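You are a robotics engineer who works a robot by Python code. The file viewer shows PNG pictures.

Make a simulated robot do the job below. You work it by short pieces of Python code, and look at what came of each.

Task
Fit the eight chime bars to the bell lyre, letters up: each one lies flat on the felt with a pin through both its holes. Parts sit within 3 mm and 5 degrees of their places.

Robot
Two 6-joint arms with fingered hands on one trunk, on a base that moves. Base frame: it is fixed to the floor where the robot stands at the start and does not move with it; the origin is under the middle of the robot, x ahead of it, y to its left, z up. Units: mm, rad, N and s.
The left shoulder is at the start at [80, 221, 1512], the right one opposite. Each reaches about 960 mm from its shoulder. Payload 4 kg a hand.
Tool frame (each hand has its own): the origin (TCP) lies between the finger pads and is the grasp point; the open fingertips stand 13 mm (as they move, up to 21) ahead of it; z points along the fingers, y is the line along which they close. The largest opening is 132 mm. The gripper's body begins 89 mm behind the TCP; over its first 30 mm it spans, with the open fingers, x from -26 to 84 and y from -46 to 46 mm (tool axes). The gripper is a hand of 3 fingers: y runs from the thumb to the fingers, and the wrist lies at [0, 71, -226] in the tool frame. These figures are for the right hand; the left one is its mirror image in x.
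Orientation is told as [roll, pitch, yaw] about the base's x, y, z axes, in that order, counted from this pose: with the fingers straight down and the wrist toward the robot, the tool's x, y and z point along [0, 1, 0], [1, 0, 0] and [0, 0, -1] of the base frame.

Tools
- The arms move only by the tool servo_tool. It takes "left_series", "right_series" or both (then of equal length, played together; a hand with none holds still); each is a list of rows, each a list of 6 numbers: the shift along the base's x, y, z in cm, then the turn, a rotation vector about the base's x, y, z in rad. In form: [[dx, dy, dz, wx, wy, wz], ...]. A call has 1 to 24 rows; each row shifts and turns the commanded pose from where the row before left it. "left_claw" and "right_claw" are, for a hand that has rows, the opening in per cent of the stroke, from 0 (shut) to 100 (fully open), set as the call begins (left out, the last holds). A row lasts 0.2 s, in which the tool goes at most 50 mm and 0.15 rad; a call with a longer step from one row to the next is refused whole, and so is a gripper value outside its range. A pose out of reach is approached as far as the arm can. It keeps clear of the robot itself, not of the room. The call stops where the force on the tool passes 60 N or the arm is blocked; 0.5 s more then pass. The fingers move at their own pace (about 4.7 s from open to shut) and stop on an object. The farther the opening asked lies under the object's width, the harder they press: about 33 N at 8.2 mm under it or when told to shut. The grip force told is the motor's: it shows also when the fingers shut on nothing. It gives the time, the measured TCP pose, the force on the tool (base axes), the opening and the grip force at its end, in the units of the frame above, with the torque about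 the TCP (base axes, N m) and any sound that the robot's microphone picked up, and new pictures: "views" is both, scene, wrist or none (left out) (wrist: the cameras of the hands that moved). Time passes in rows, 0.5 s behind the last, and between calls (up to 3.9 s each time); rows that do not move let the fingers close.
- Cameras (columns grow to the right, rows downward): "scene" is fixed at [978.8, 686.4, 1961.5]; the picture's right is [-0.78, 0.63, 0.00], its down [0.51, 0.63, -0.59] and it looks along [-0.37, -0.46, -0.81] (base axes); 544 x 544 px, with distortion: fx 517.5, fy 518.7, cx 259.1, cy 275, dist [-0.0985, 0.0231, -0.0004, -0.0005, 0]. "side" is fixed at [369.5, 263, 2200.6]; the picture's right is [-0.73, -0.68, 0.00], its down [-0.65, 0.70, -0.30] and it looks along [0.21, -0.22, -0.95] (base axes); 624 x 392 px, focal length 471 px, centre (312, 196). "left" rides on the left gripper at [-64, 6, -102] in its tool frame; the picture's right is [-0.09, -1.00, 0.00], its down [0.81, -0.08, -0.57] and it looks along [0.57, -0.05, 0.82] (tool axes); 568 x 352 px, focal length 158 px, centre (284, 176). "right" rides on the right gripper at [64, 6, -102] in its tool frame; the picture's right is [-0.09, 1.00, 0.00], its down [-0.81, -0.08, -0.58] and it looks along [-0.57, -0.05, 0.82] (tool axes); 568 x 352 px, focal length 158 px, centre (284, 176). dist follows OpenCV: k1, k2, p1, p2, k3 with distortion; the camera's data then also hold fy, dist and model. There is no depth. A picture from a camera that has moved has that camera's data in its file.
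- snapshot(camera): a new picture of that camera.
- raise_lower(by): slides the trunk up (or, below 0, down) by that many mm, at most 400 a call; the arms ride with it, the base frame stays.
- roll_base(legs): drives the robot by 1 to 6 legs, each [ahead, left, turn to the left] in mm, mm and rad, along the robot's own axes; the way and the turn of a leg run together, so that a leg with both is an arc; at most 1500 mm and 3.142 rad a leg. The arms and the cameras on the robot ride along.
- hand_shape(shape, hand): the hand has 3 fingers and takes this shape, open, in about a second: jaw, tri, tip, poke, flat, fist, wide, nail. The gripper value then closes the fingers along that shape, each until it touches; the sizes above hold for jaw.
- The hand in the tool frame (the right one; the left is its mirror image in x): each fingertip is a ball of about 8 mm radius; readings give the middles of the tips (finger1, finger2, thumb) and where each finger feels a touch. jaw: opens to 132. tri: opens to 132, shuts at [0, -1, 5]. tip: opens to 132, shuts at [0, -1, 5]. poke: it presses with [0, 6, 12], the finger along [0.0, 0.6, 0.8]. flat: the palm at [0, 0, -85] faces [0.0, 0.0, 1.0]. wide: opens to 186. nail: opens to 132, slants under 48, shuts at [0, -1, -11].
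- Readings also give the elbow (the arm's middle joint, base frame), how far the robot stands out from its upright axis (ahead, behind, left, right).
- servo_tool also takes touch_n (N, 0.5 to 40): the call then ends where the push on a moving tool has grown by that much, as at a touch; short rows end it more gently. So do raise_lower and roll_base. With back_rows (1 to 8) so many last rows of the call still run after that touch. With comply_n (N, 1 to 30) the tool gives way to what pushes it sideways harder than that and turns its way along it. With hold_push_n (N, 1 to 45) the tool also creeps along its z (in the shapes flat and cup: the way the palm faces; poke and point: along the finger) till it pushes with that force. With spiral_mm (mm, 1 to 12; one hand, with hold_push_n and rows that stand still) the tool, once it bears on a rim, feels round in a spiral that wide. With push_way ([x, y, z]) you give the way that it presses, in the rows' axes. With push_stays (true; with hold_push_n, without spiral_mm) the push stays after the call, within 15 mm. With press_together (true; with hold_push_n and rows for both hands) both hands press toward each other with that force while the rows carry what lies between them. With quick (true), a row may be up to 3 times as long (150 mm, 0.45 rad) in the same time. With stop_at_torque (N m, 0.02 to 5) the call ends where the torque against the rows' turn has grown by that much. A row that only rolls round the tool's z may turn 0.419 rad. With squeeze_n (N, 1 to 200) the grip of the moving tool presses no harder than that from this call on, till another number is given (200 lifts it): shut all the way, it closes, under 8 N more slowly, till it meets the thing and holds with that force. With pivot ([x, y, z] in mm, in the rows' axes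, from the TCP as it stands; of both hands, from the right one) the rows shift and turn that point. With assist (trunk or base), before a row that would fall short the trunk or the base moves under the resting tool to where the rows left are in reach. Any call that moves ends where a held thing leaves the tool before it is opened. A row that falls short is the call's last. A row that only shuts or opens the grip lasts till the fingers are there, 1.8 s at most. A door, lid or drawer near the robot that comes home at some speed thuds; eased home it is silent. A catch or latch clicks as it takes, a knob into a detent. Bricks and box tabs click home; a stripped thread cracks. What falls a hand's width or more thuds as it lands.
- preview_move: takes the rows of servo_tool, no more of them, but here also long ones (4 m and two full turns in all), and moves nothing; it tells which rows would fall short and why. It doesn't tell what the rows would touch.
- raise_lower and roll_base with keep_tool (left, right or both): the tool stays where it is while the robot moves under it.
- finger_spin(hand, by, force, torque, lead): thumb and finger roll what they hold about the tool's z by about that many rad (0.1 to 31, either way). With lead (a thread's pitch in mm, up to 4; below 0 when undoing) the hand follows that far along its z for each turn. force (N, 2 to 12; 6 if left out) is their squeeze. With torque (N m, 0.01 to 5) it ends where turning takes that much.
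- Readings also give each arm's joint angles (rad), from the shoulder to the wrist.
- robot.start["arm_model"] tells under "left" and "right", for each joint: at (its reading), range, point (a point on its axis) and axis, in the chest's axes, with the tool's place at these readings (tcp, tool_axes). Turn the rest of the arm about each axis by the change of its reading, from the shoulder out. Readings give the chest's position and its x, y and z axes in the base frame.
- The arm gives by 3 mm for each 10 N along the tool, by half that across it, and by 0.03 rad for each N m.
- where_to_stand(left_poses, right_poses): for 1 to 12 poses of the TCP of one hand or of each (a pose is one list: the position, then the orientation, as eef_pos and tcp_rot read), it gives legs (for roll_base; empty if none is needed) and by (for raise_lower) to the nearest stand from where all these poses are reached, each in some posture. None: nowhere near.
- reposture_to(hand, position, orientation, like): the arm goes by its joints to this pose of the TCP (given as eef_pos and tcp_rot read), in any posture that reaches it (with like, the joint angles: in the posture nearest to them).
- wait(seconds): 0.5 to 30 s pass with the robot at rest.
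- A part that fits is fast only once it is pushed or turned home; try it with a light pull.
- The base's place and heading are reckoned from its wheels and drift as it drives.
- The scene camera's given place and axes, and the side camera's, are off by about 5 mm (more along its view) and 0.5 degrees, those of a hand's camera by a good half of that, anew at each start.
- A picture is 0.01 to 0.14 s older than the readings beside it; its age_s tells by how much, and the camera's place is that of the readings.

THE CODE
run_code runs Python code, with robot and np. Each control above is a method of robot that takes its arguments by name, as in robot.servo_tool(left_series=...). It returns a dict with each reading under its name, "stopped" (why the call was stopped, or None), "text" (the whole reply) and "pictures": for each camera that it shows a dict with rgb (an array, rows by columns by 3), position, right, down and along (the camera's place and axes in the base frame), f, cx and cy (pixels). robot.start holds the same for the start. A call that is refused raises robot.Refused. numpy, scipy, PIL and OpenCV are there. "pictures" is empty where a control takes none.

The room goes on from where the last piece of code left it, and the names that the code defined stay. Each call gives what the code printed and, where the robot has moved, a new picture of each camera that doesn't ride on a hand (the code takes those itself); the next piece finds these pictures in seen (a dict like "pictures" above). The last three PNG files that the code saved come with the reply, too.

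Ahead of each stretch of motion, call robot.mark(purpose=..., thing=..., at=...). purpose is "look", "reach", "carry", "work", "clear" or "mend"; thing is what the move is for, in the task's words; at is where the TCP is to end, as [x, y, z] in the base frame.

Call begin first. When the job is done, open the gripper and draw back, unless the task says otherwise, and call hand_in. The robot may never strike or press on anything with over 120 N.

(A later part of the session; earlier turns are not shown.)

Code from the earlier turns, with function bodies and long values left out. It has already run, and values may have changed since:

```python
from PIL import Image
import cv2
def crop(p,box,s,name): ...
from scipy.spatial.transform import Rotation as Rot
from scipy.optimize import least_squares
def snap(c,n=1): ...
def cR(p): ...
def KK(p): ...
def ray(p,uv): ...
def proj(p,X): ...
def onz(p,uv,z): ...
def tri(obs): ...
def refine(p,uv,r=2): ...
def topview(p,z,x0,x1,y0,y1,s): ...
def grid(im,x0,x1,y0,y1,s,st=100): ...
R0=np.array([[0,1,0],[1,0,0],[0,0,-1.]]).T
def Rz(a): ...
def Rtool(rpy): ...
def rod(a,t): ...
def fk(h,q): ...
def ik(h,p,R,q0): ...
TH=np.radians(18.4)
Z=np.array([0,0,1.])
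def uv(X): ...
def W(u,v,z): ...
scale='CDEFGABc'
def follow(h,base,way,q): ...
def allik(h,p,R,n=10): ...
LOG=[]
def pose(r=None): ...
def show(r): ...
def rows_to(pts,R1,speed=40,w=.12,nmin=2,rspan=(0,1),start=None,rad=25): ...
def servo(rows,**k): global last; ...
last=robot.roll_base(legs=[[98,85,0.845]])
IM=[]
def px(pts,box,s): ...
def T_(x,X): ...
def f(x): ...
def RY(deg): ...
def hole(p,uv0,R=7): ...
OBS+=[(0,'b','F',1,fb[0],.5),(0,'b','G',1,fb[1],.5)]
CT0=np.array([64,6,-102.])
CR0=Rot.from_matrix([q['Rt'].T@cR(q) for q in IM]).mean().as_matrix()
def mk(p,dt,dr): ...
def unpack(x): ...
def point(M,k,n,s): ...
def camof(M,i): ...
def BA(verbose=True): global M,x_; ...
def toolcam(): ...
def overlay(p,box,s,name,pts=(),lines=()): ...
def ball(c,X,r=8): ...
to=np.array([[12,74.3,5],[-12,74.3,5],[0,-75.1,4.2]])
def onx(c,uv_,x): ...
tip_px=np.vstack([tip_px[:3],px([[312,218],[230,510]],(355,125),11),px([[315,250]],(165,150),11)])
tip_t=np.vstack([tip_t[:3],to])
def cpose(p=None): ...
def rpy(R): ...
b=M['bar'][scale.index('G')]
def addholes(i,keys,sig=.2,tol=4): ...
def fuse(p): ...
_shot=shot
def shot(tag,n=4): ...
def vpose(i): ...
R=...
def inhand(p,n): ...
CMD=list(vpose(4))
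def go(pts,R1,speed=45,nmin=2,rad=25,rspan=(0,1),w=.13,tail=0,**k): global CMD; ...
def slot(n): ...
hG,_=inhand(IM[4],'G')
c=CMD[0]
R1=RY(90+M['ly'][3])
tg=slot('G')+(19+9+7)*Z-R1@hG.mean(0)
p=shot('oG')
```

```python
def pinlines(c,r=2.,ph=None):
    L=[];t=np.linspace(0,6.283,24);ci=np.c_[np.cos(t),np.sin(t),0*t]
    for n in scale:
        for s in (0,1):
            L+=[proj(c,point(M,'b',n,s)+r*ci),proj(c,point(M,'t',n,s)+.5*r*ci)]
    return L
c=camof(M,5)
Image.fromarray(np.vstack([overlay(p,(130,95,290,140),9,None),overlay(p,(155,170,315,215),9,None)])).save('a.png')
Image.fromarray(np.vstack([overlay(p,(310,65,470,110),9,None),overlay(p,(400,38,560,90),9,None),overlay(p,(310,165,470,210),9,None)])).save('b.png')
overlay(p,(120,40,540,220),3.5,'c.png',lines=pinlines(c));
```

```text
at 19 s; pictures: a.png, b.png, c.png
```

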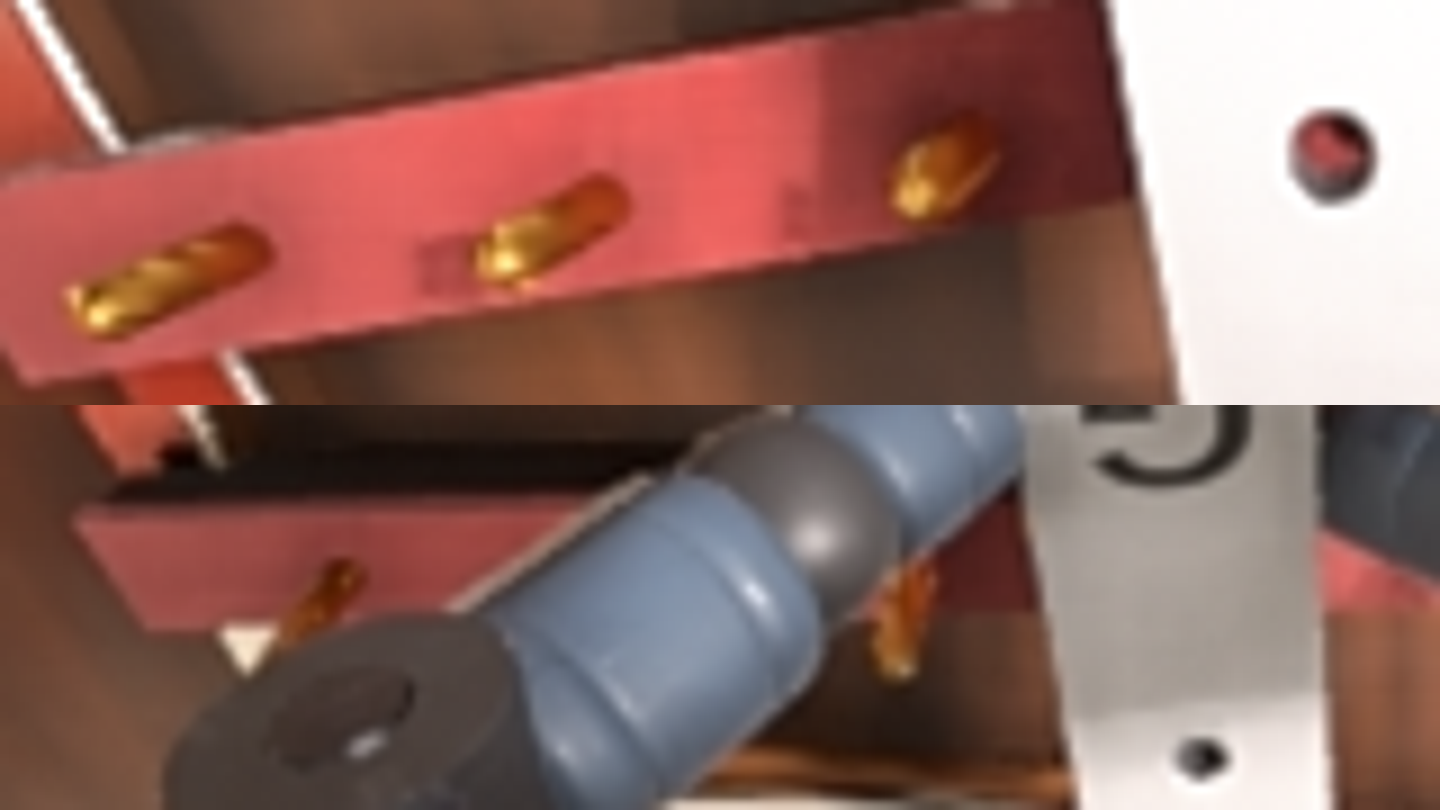

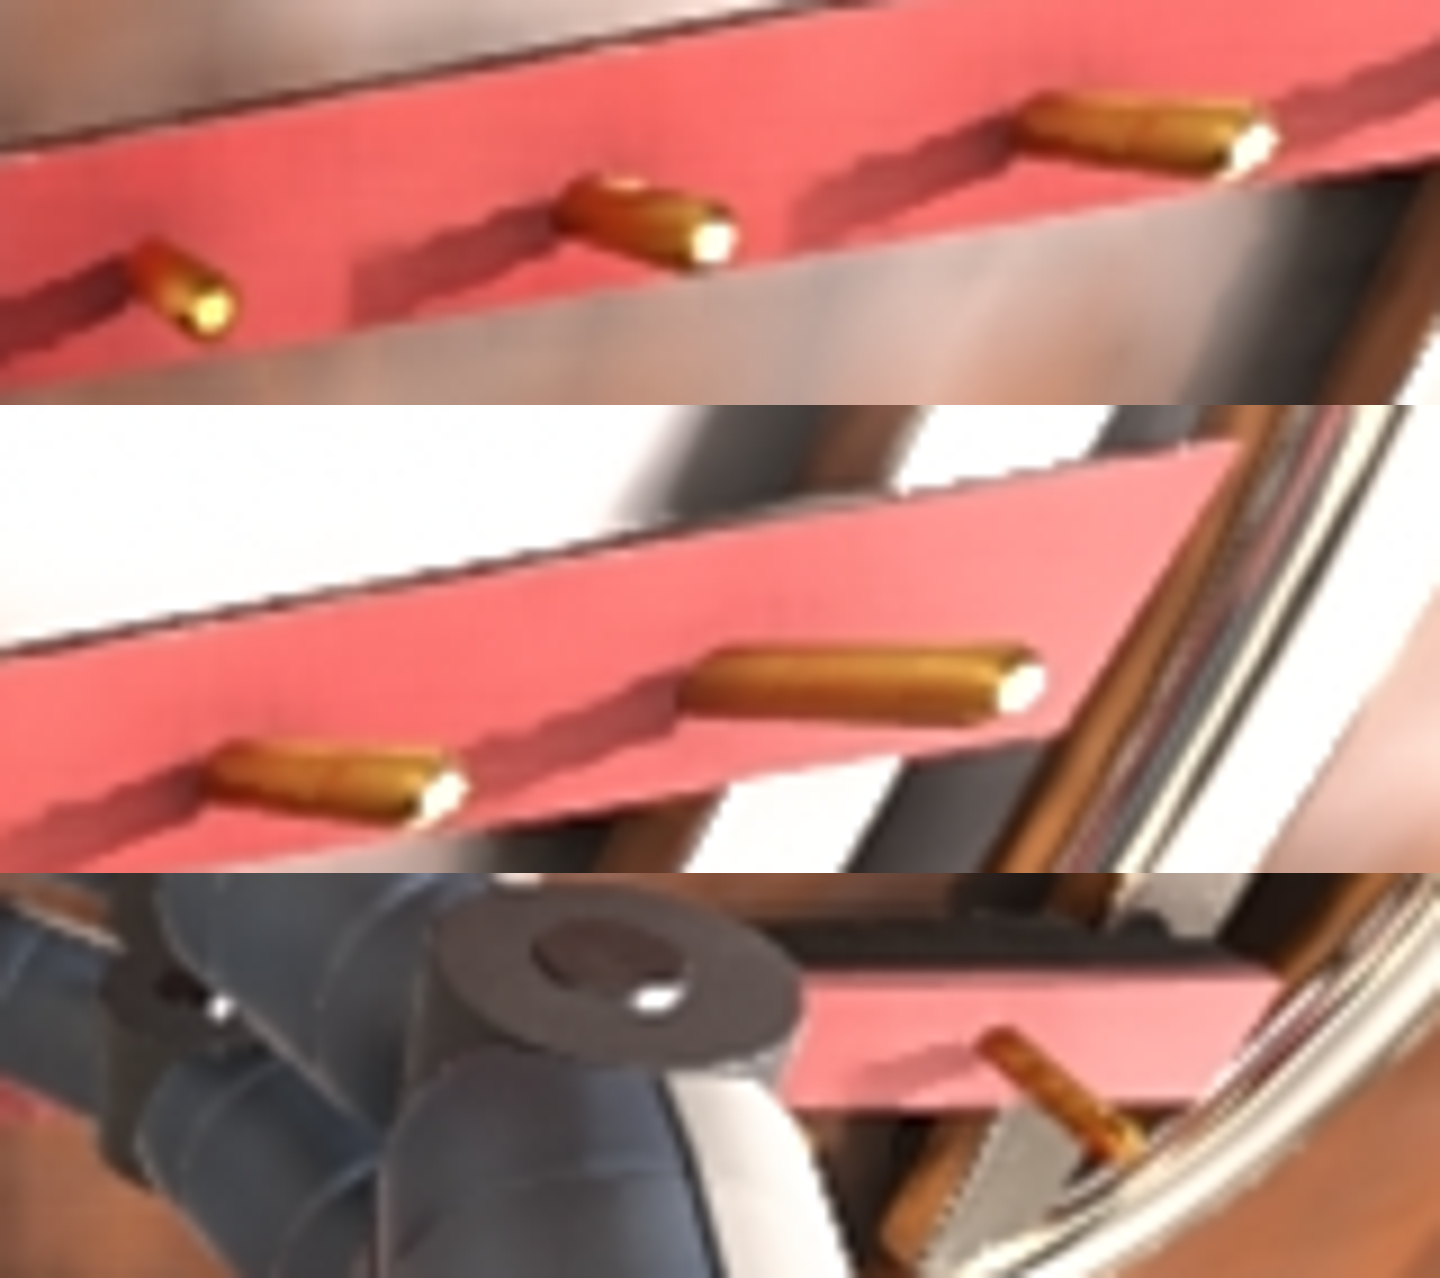

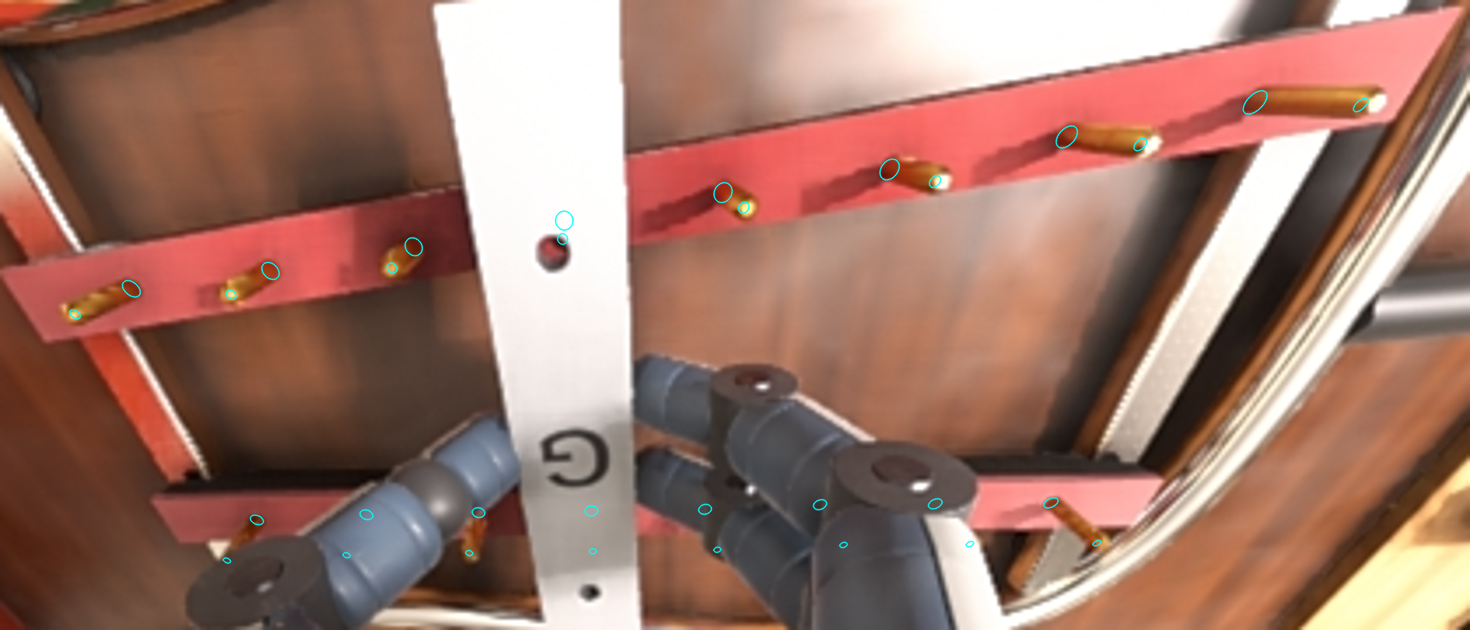

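```python
def addpins(i,box,s,y0,d,sig=.4):
    for (k,n,sd),a in d.items(): OBS.append((i,k,n,sd,px([[a[0],a[1]-y0]],box,s)[0],sig*(1.4 if k=='b' else 1)))
addpins(5,(130,95),9,0,{('b','c',0):(243,247),('t','c',0):(92,312),('b','B',0):(604,200),('t','B',0):(500,262),('b','A',0):(971,139),('t','A',0):(914,198)})
addpins(5,(155,170),9,405,{('b','c',1):(345,574),('t','A',1):(896,671)})
addpins(5,(310,65),9,0,{('b','F',0):(153,267),('t','F',0):(210,312),('b','E',0):(583,206),('t','E',0):(712,243),('b','D',0):(1043,120),('t','D',0):(1250,149)})
addpins(5,(400,38),9,405,{('b','C',0):(714,680),('t','C',0):(1020,686)})
addpins(5,(310,165),9,873,{('b','C',1):(996,1041)})
OBS=[o if not(o[0]==0 and o[1]=='t') else o[:5]+(1.,) for o in OBS]
BA(False);print(M['im'][5])
def align(i,n,vp=None):
    c,R=vp or vpose(i);h,_=inhand(IM[i],n);hw=c+h@R.T;pw=np.array([point(M,'t',n,s) for s in (0,1)])
    d=pw-hw;a=hw[1]-hw[0];b=pw[1]-pw[0];dy=np.arctan2(b[1],b[0])-np.arctan2(a[1],a[0])
    print('vpose',uv(c),rpy(R),'in hand',h.ravel(),'\n pin top - hole top',uv(d).ravel(),'dyaw',np.degrees(dy).round(2));return d.mean(0),dy
d,dy=align(5,'G')
overlay(p,(120,40,540,220),3.5,'c.png',lines=pinlines(camof(M,5),2.2));
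t=toolcam();h,_=inhand(p,'G');print(onz(t,np.array([[610,103],[741,88],[696,582],[757,579]])/2.5-.5,h[0,2]))
```

```text
1 rms 0.13 max 0.39; 0 rms 0.32 max 1.19; S rms 0.1 max 0.31; D rms 0.17 max 0.5; 2 rms 0.2 max 0.57; 3 rms 0.02 max 0.03; 4 rms 0.07 max 0.1; 5 rms 0.31 max 0.59; tips [-0.02 -0.96  0.65  0.79 -1.12  0.79  0.05 -0.78 -0.34 -0.17  0.2   0.24]
mt [ 0.12 -0.68 -2.92] +- [0.35 0.41 0.72]
mr [-1.45 -2.91 -2.  ] +- [1.65 1.41 1.76]
zb 990.4309395607198 +- 0.7801375885982706
ly [ 790.19 -251.28  986.6    -0.36   35.85   20.04] +- [0.58 0.46 0.86 0.13 0.1  0.27]
sp [104.61  98.82  93.19  90.58  85.56  80.67  76.09  74.07] +- [0.32 0.34 0.32 0.27 0.28 0.34 0.3  0.32]
cam in tool [  66.21    6.32 -104.01]
[-0.11 -0.1   0.19 -0.06 -0.3  -0.09]
vpose [ 788.87 -270.72 1019.7 ] [ 0.08 -0.01 89.64] in hand [ 42.62   0.16  -1.93 -42.94   0.15  -1.93] 
 pin top - hole top [  1.03   1.35 -15.05   1.03   1.36 -14.93] dyaw 0.01
[[ 77.42 -12.91  -1.93]
 [ 77.28  12.93  -1.93]
 [-77.84 -13.22  -1.93]
 [-77.96  12.47  -1.93]]
at 19 s; pictures: c.png
```

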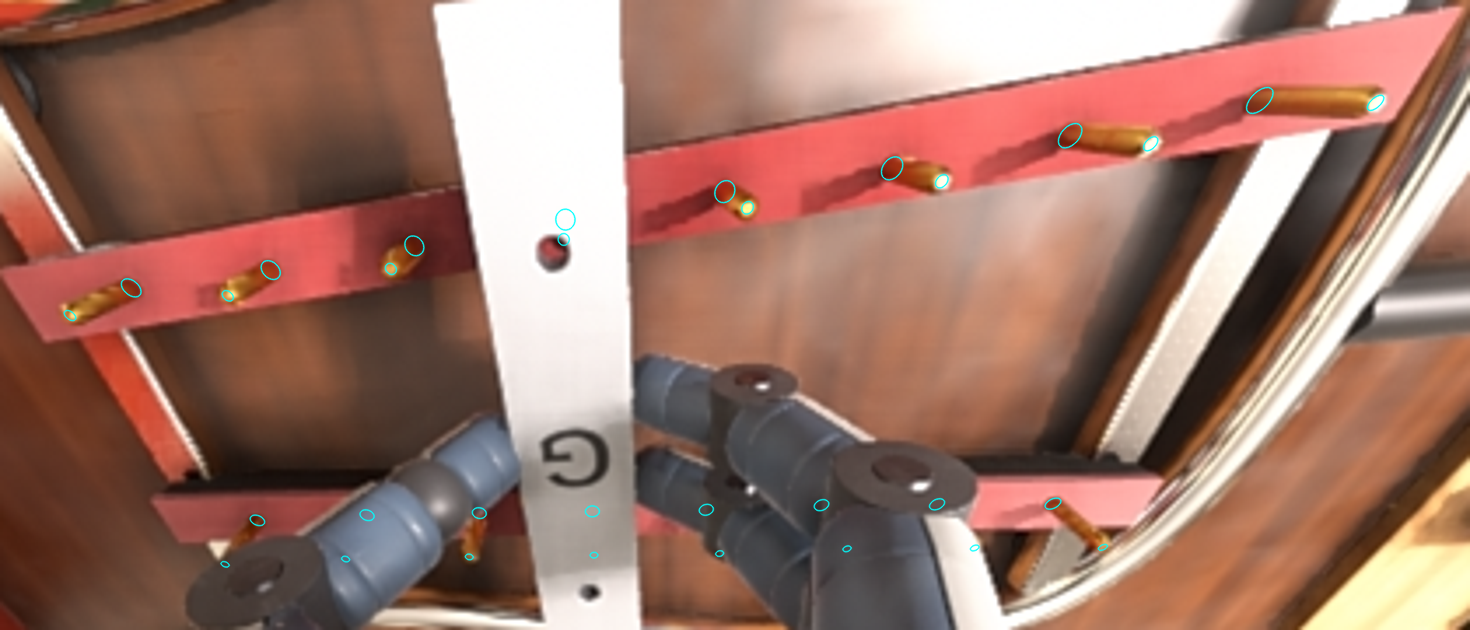

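```python
def lower(n,d,dy,gap=-.8,touch=2.5):
    c,R=CMD;dz=d[2]+9-M['ly'][5]+gap;lat=d*[1,1,0];tg=c+lat+dz*Z
    robot.mark(purpose='carry',thing='chime bar '+NM[n],at=tg.tolist())
    return go([c+lat-2*Z,tg],Rz(dy)@R,speed=3.5,rad=1,rspan=(0,.2),touch_n=touch)
NM={n:n for n in scale};NM['C']='low C';NM['c']='high C'
lower('G',d,dy)
p=shot('dG');crop(p,(130,20,450,250),4,'a.png');print(inhand(p,'G'))
```

```text
t 21.5 uvz [ 790.48 -269.7   992.5 ] rpy [-0.17 -0.29 89.66] F [-0.    0.32 -0.7 ] M [0.01 0.01 0.01] open 21.9 grip 15.1 tips [[12.1, 17.4, 4.6], [-11.3, 17.9, 4.9], [-0.2, -18.6, 4.7]] stop None {'right_touch': [[11.6, 13.1, 5.0], [-12.3, 13.3, 6.2], [0.1, -13.0, 3.4]], "right joints allow a turn about the tool's z of": [0.873, -1.047]}
   err [-0.04 -0.57  1.29] [ 0.36 -0.27 -0.06] rows 11
(array([[ 43.07,  -0.21,  -5.66],
       [-42.49,   0.01,  -5.66]]), array([[276.8 , 112.71],
       [287.96, 211.32]]))
at 21 s; pictures: scene, side, a.png
```

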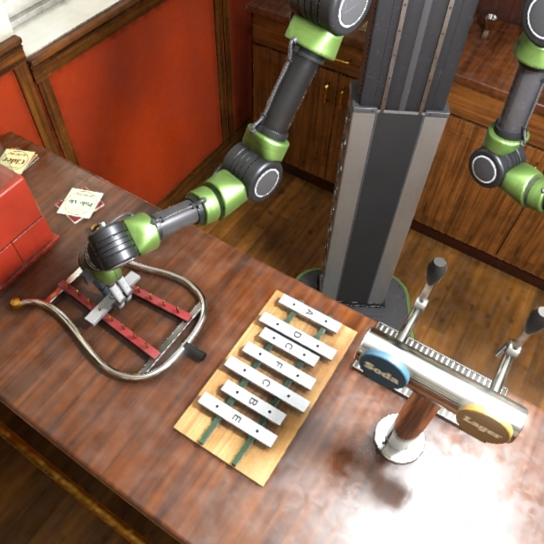

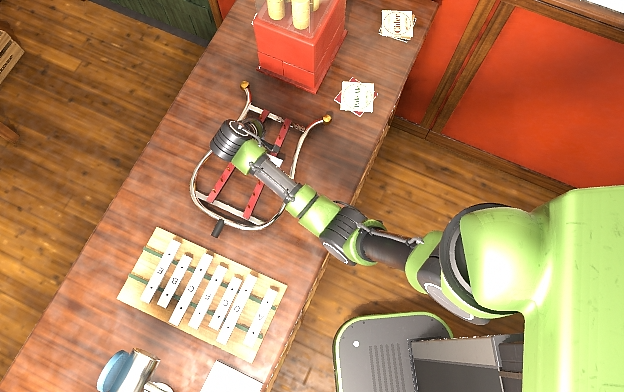

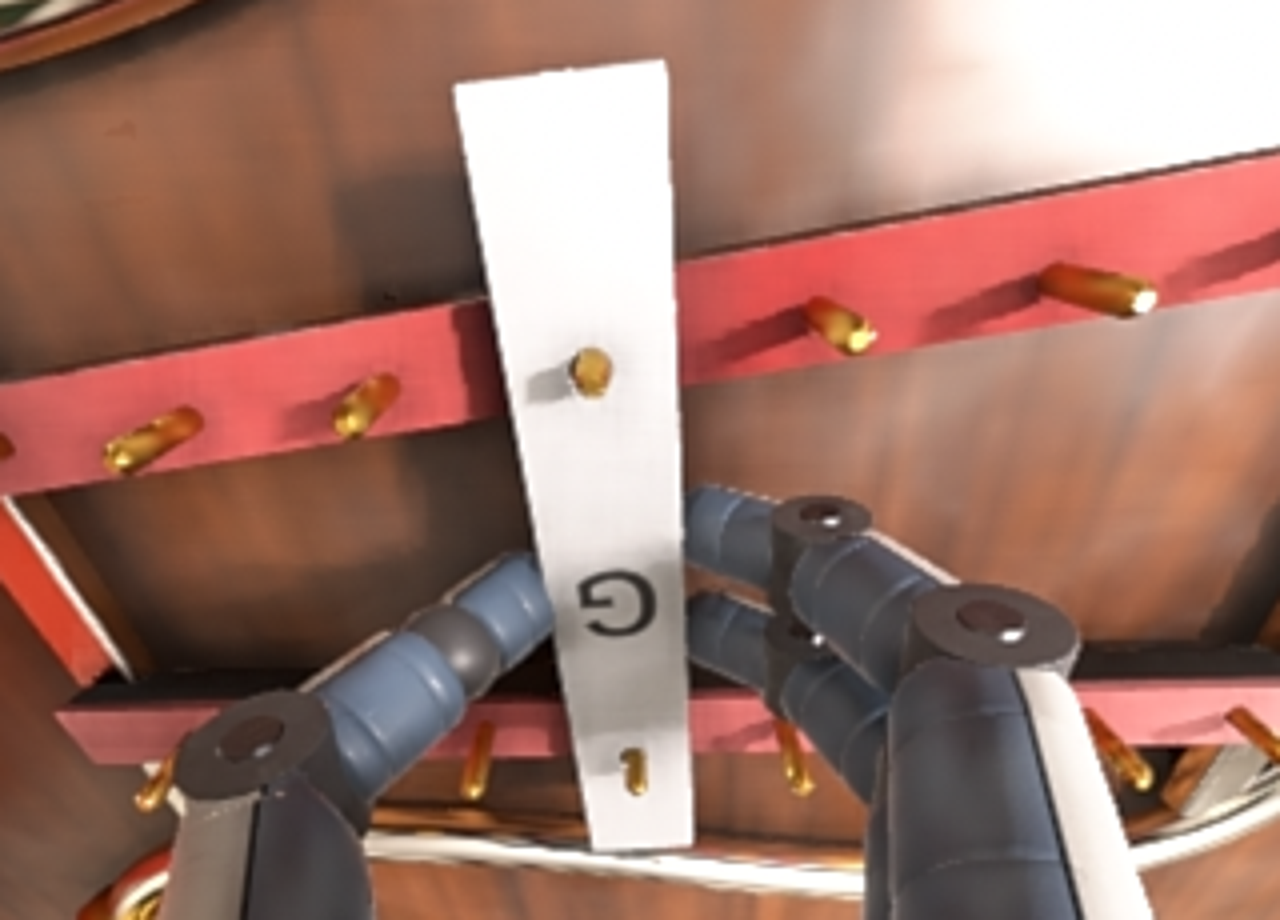

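```python
def release(n,claw=24):
    robot.mark(purpose='clear',thing='chime bar '+NM[n],at=(CMD[0]+45*Z).tolist())
    servo([[0]*6],right_claw=claw)
    return shot('r'+n)
def hover(n,du=2.5,h=22,**k):
    b=M['bar'][scale.index(n)];tg=W(b[0]+du,b[1],M['zb']+h);c=CMD[0].copy();c[2]=1048
    robot.mark(purpose='reach',thing='chime bar '+NM[n],at=(tg-h*Z).tolist())
    go([c,tg+25*Z,tg],RY(180+b[2]),rspan=(.2,.9),rad=25,**k)
    return shot('h'+n)
p=release('G');crop(p,(130,20,450,250),4,'a.png')
assert last['right_opening']>29
p=hover('E');crop(p,(0,0,568,352),2.5,'b.png')
```

```text
t 22.5 uvz [ 790.35 -269.45  992.4 ] rpy [-0.17 -0.29 89.66] F [-0.16 -0.16 -0.2 ] M [-0.01 -0.01 -0.02] open 30.0 grip 0.0 tips [[12.2, 23.7, 5.8], [-12.2, 23.2, 5.1], [-0.3, -25.0, 4.2]] stop None {'left_mean force': [0.02, 0.17, -0.17], 'right_mean force': [-0.57, -0.23, 0.0], "right joints allow a turn about the tool's z of": [0.873, -1.047]}
t 27.1 uvz [ 872.3   122.31 1015.1 ] rpy [  -0.23   -0.29 -179.69] F [ 0.32 -0.32 -0.2 ] M [-0.01 -0.01 -0.01] open 30.7 grip 0.0 tips [[12.3, 24.1, 4.2], [-11.7, 23.3, 4.6], [-0.3, -25.0, 4.2]] stop None {"right joints allow a turn about the tool's z of": [1.745, -0.175]}
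   err [-1.2   0.76  1.84] [ 0.24  0.32 -0.02] rows 21
at 27 s; pictures: scene, side, a.png, b.png
```

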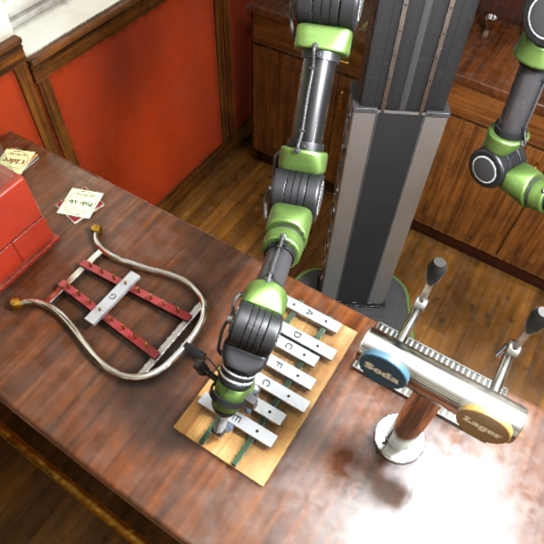

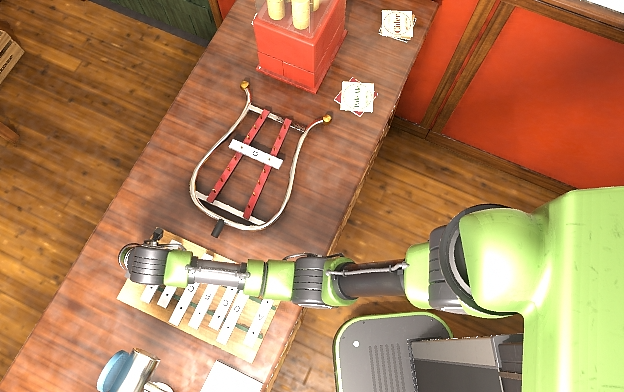

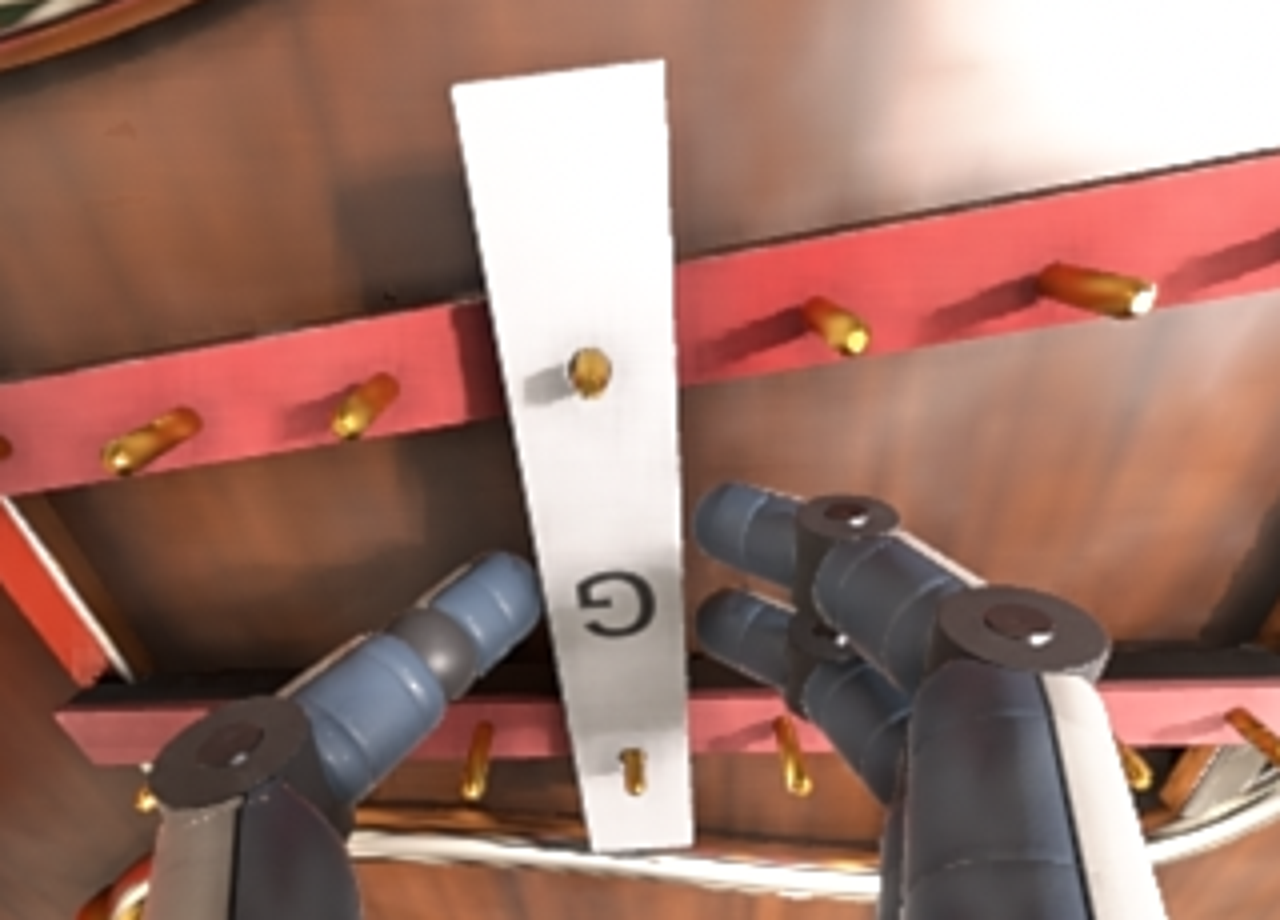

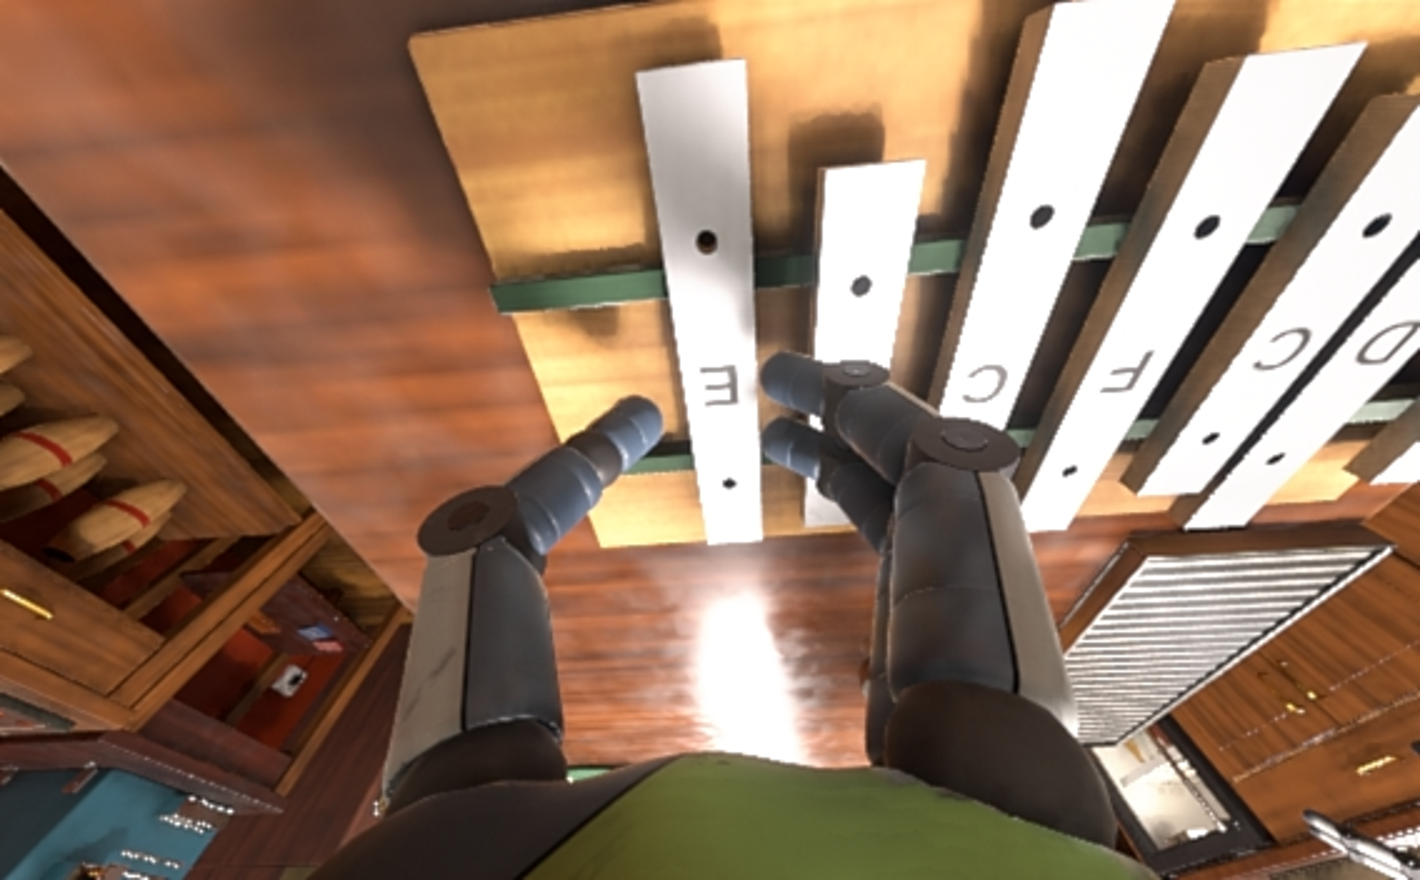

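```python
i=len(IM)-1
addholes(i,[('B',0),('C',0),('F',0),('F',1),('c',0),('c',1),('D',1)],tol=8);BA(False);print(M['im'][i])
def barnow(i,n):
    c=camof(M,i);h=[hole(IM[i],proj(c,point(M,'h',n,s))[0],9)[0] for s in (0,1)];X=onz(c,h,M['zb']);d=uv(X[1]-X[0])
    a=np.degrees(np.arctan2(-d[0],d[1]));print(n,'at',uv(X.mean(0)),a.round(2),'spacing',np.linalg.norm(d).round(1),'model',M['bar'][scale.index(n)],M['sp'][scale.index(n)].round(1));return X.mean(0),a
def descend(n,du=2.6,du2=1.2,dz=-.3):
    i=len(IM)-1;X,a=barnow(i,n);c,R=vpose(i);off=CMD[0]-c;print('cmd-vis',uv(off))
    tg=X+off+W(du+du2,0,dz);R1=RY(180+a)
    robot.mark(purpose='reach',thing='chime bar '+NM[n],at=tg.tolist())
    return go([X+off+W(du-.5,0,14),X+off+W(du,0,4),tg],R1,speed=5,rad=3,touch_n=4)
def grip(n,sq=15):
    servo([[0]*6]*2,right_claw=0,squeeze_n=sq);p=shot('g'+n);h,_=inhand(p,n);print('in hand',h.ravel());return p
r=descend('E')
if not r['stopped']: p=grip('E')
else: p=shot('x')
crop(p,(184,0,384,260),4,'a.png')
```

```text
B 0 [344.03 113.98] [0.99 0.59] 49 True
C 0 [416.18  86.16] [1.65 0.38] 62 True
F 0 [482.4   90.32] [1.7 0.6] 58 True
F 1 [427.42 187.97] [1.02 0.8 ] 13 True
c 0 [550.26  89.91] [2.45 0.58] 56 True
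c 1 [483.79 174.9 ] [1.05 0.91] 18 True
D 1 [509.69 183.15] [1.14 0.89] 18 True
1 rms 0.13 max 0.39; 0 rms 0.31 max 1.2; S rms 0.1 max 0.33; D rms 0.17 max 0.5; 2 rms 0.2 max 0.55; 3 rms 0.02 max 0.03; 4 rms 0.06 max 0.09; 5 rms 0.3 max 0.59; 8 rms 0.06 max 0.13; tips [ 0.05 -0.95  0.7   0.79 -1.03  0.77  0.09 -0.75 -0.31 -0.15  0.3   0.2 ]
mt [ 0.04 -0.65 -2.97] +- [0.35 0.4  0.72]
mr [-1.34 -2.73 -2.27] +- [1.51 1.38 1.71]
zb 990.5574143209078 +- 0.7721496594257488
ly [ 790.16 -251.34  986.67   -0.35   35.86   20.04] +- [0.58 0.45 0.86 0.13 0.1  0.27]
sp [104.67  98.88  93.23  90.63  85.59  80.7   76.13  74.2 ] +- [0.32 0.34 0.31 0.25 0.27 0.34 0.3  0.25]
cam in tool [  66.23    6.24 -104.06]
[-0.38 -0.45  0.46  0.06 -0.11 -0.87]
E at [869.87 122.21 990.56] 0.57 spacing 93.8 model [871.68 122.03   0.19] 93.2
cmd-vis [ 0.81 -0.61 -1.2 ]
t 29.1 uvz [872.9  122.22 990.5 ] rpy [  -0.34   -0.17 -179.4 ] F [-0.13 -0.06  0.6 ] M [0.01 0.06 0.01] open 30.8 grip 0.1 tips [[12.2, 23.4, 5.2], [-11.7, 23.1, 5.0], [-0.3, -25.0, 4.2]] stop None {'right_touch': [[12.1, 30.7, 2.4], [-12.3, 32.9, 2.1], None], "right joints allow a turn about the tool's z of": [1.571, -0.175]}
   err [-0.97  0.52  1.62] [ 0.43  0.21 -0.04] rows 7
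t 30.4 uvz [873.47 122.66 989.4 ] rpy [  -0.34   -0.17 -179.46] F [-0.38 -1.14  0.7 ] M [-0.01  0.01  0.03] open 23.1 grip 15.0 tips [[12.3, 20.4, 5.0], [-12.2, 20.1, 5.1], [-0.4, -17.5, 2.8]] stop None {'left_mean force': [-0.12, 0.28, 0.05], 'right_mean force': [-0.01, -0.08, 0.17], 'right_touch': [[11.6, 13.6, 4.4], [-11.8, 13.7, 5.6], [-0.5, -12.4, 3.3]], "right joints allow a turn about the tool's z of": [1.571, -0.175]}
in hand [ 46.48   1.23  -1.44 -46.76   1.62  -1.44]
at 30 s; pictures: scene, side, a.png
```

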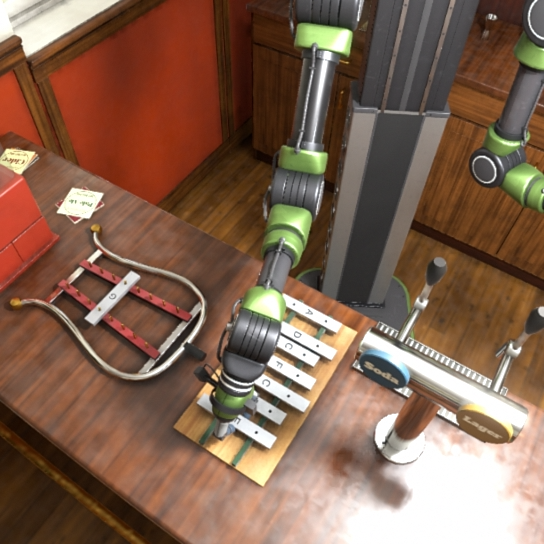

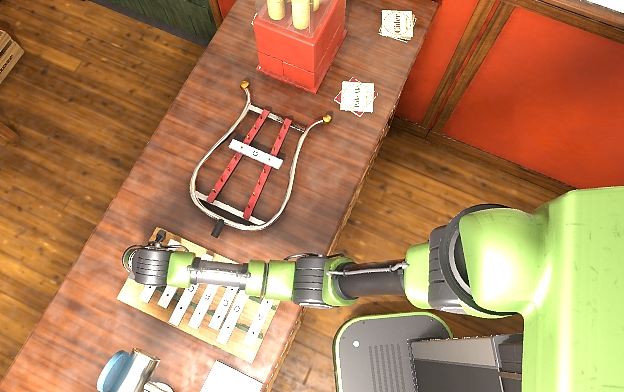

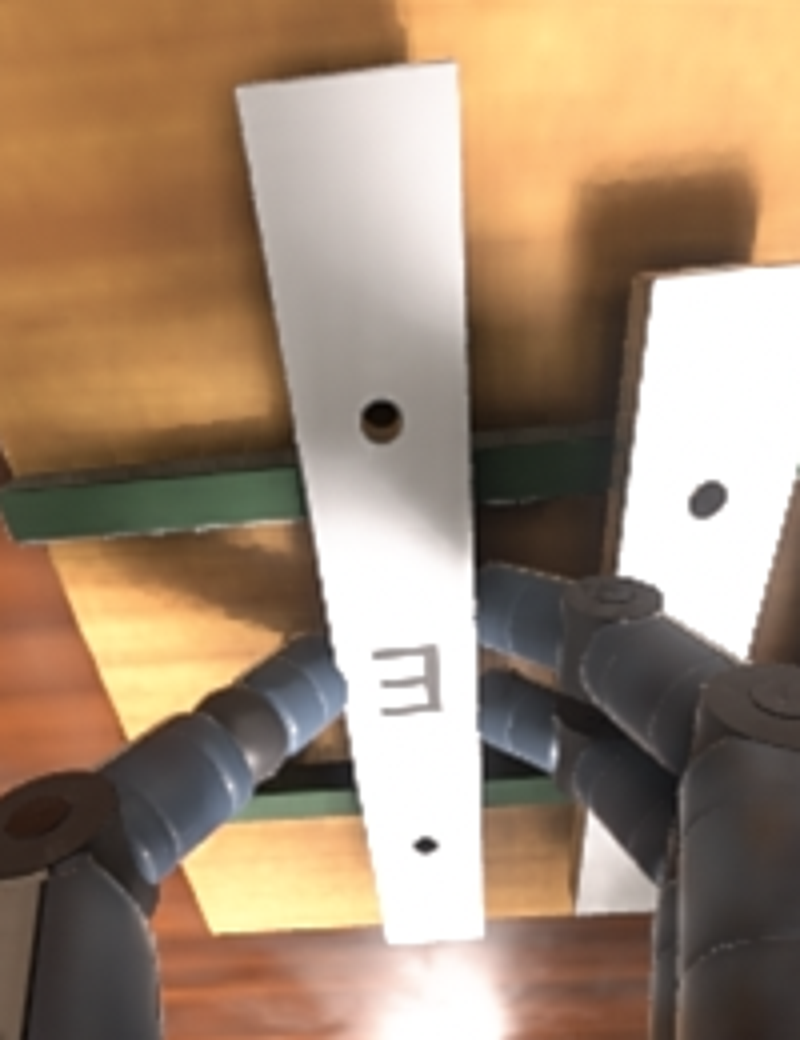

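```python
placed={'G'}
def carry(n,hgt=6):
    h,_=inhand(IM[-1],n);h=h.mean(0);h[1]=.2;h[2]+=.9;c=CMD[0];R1=RY(90+M['ly'][3])
    tg=slot(n)+(M['ly'][5]+9+hgt)*Z-R1@h+W(.8,0,-1.2)
    robot.mark(purpose='carry',thing='chime bar '+NM[n],at=(tg-(hgt+(20 if n in 'CEGB' else 8))*Z).tolist())
    go([c+55*Z,tg+24*Z,tg],R1,rspan=(.17,.9),rad=30,tail=1)
    return shot('o'+n)
tt=np.linspace(0,2*np.pi,20,endpoint=False);CI=np.c_[np.cos(tt),np.sin(tt),0*tt]
def pinhull(c,n,s=0):
    b=point(M,'b',n,s);t=point(M,'t',n,s)
    P=proj(c,np.vstack([b+(9*Z if n in placed else 0)+2.15*CI,t-2*Z+2.15*CI,t+1.3*CI]))
    return P[cv2.convexHull(P.astype(np.float32),returnPoints=False).ravel()]
def sdf(P,X):
    e=np.roll(P,-1,0)-P;nn=np.c_[e[:,1],-e[:,0]];nn/=np.linalg.norm(nn,axis=1)[:,None]
    nn*=np.sign(((P-P.mean(0))*nn).sum(1))[:,None];return (X@nn.T-(P*nn).sum(1)).max(1)
def pinfit(i,n,name='a.png'):
    p=IM[i];c0=camof(M,i);r,g,b=np.moveaxis(p['f32'],2,0)
    f1=np.clip(np.maximum((g-b)/(g+b+10)/.35,(g/(r+1)-.66)/.15),0,1);f2=np.clip((r-b)/(r+b+10)/.35,0,1)
    k=scale.index(n);use=[m for j,m in enumerate(scale) if 0<abs(j-k)<=3];x=np.zeros(3)
    def cam(x): q=dict(c0);q['position']=c0['position']+W(*x);return q
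    for it,sm in enumerate((1.2,.7,.5)):
        wins=[]
        for m in use:
            P=pinhull(cam(x),m);lo=np.floor(P.min(0)-4).astype(int);hi=np.ceil(P.max(0)+4).astype(int)
            if lo.min()<0 or hi[0]>567:continue
            yy,xx=np.mgrid[lo[1]:hi[1],lo[0]:hi[0]];X=np.c_[xx.ravel(),yy.ravel()];X=X[sdf(P,X)<3];wins.append((m,X,(f2 if m in placed else f1)[X[:,1],X[:,0]]))
        f=lambda x:np.concatenate([1/(1+np.exp(sdf(pinhull(cam(x),m),X)/sm*2))-v for m,X,v in wins]+[x*.4])
        x=least_squares(f,x+1e-3,diff_step=None,loss='soft_l1',f_scale=.4).x
    c,R=vpose(i);print('pin fit shift',x)
    d,dy=align(i,n,(c+W(*x),R))
    overlay(p,(130,50,490,230),4,name,pts=inhand(p,n)[1],lines=[pinhull(cam(x),m,s) for m in scale for s in (0,1)])
    return d,dy
placed=set();pinfit(5,'G');placed={'G'}
p=carry('E');d,dy=pinfit(len(IM)-1,'E')
```

```text
pin fit shift [-0.06  0.07 -0.83]
vpose [ 788.8  -270.66 1018.91] [ 0.08 -0.01 89.63] in hand [ 42.64   0.09  -1.93 -42.96   0.1   -1.93] 
 pin top - hole top [  1.1    1.29 -14.19   1.1    1.3  -14.07] dyaw 0.01
t 35.2 uvz [ 789.8 -197.6 1019.6] rpy [-0.29  0.   89.55] F [-0.22 -0.35 -0.3 ] M [-0.04 -0.02  0.03] open 22.6 grip 14.9 tips [[12.3, 20.4, 5.0], [-12.2, 20.1, 5.1], [-0.4, -17.5, 2.8]] stop None {'right_touch': [[12.0, 13.5, 5.0], [-12.3, 13.7, 4.8], [0.2, -11.9, 4.1]], "right joints allow a turn about the tool's z of": [0.524, -1.047]}
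   err [-0.89  0.45  0.42] [ 0.16 -0.36 -0.22] rows 22
pin fit shift [-0.17 -0.55  0.54]
vpose [ 790.09 -197.86 1020.93] [-0.35 -0.16 89.43] in hand [ 46.51   1.29  -1.03 -46.72   1.73  -1.03] 
 pin top - hole top [  0.29  -1.16 -14.97   0.29  -1.25 -15.55] dyaw -0.05
at 35 s; pictures: scene, side, a.png
```

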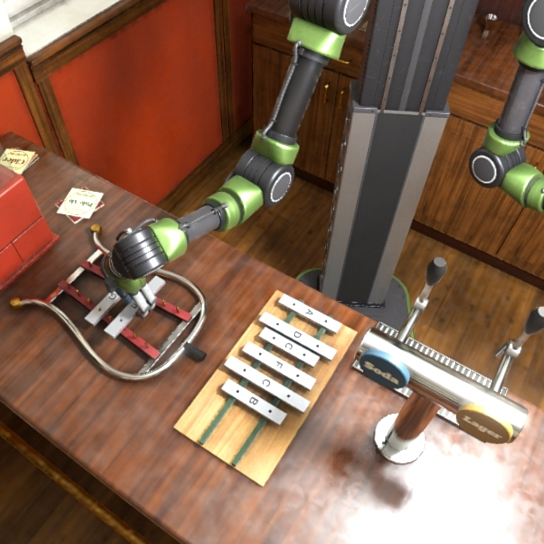

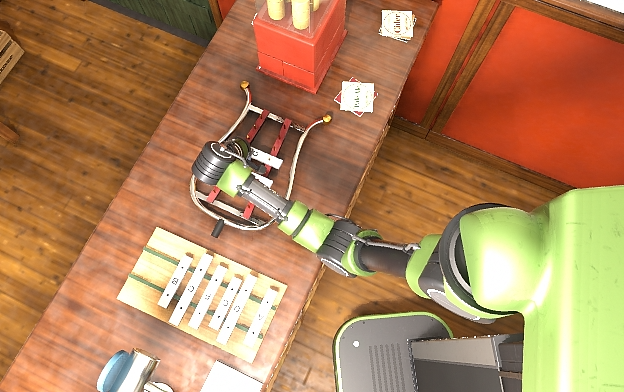

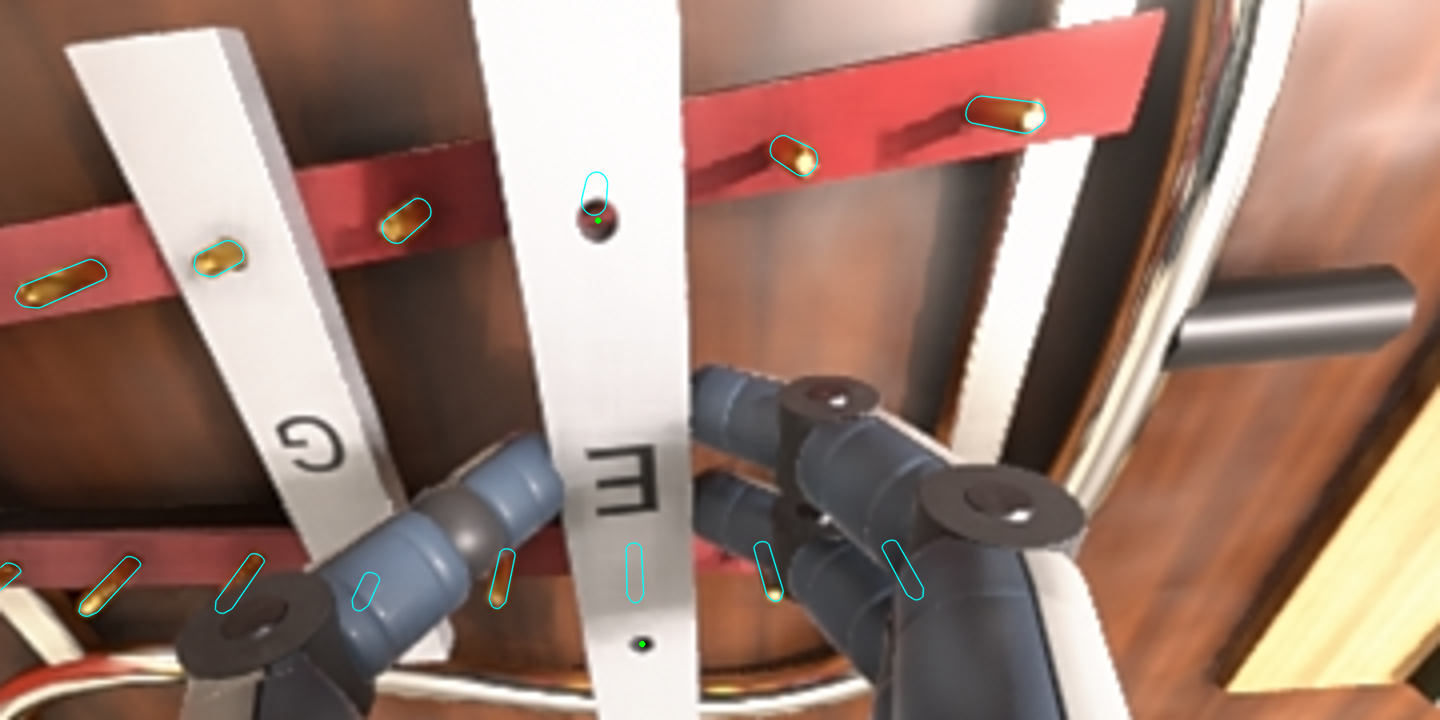

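```python
r=lower('E',d,dy)
p=shot('dE');crop(p,(130,0,450,250),3.5,'a.png')
```

```text
t 37.9 uvz [ 792.11 -199.21  993.6 ] rpy [-0.29  0.   89.55] F [-1.58  1.26 -0.6 ] M [0.02 0.02 0.04] open 21.6 grip 15.1 tips [[12.0, 18.7, 5.7], [-11.4, 18.7, 4.4], [-0.6, -19.4, 4.6]] stop None {'right_touch': [[12.0, 14.9, 5.0], [-12.6, 13.7, 5.4], [-0.1, -11.6, 4.3]], "right joints allow a turn about the tool's z of": [0.524, -1.222]}
   err [ 0.61 -0.4   0.92] [ 0.21 -0.28 -0.  ] rows 11
at 38 s; pictures: scene, side, a.png
```

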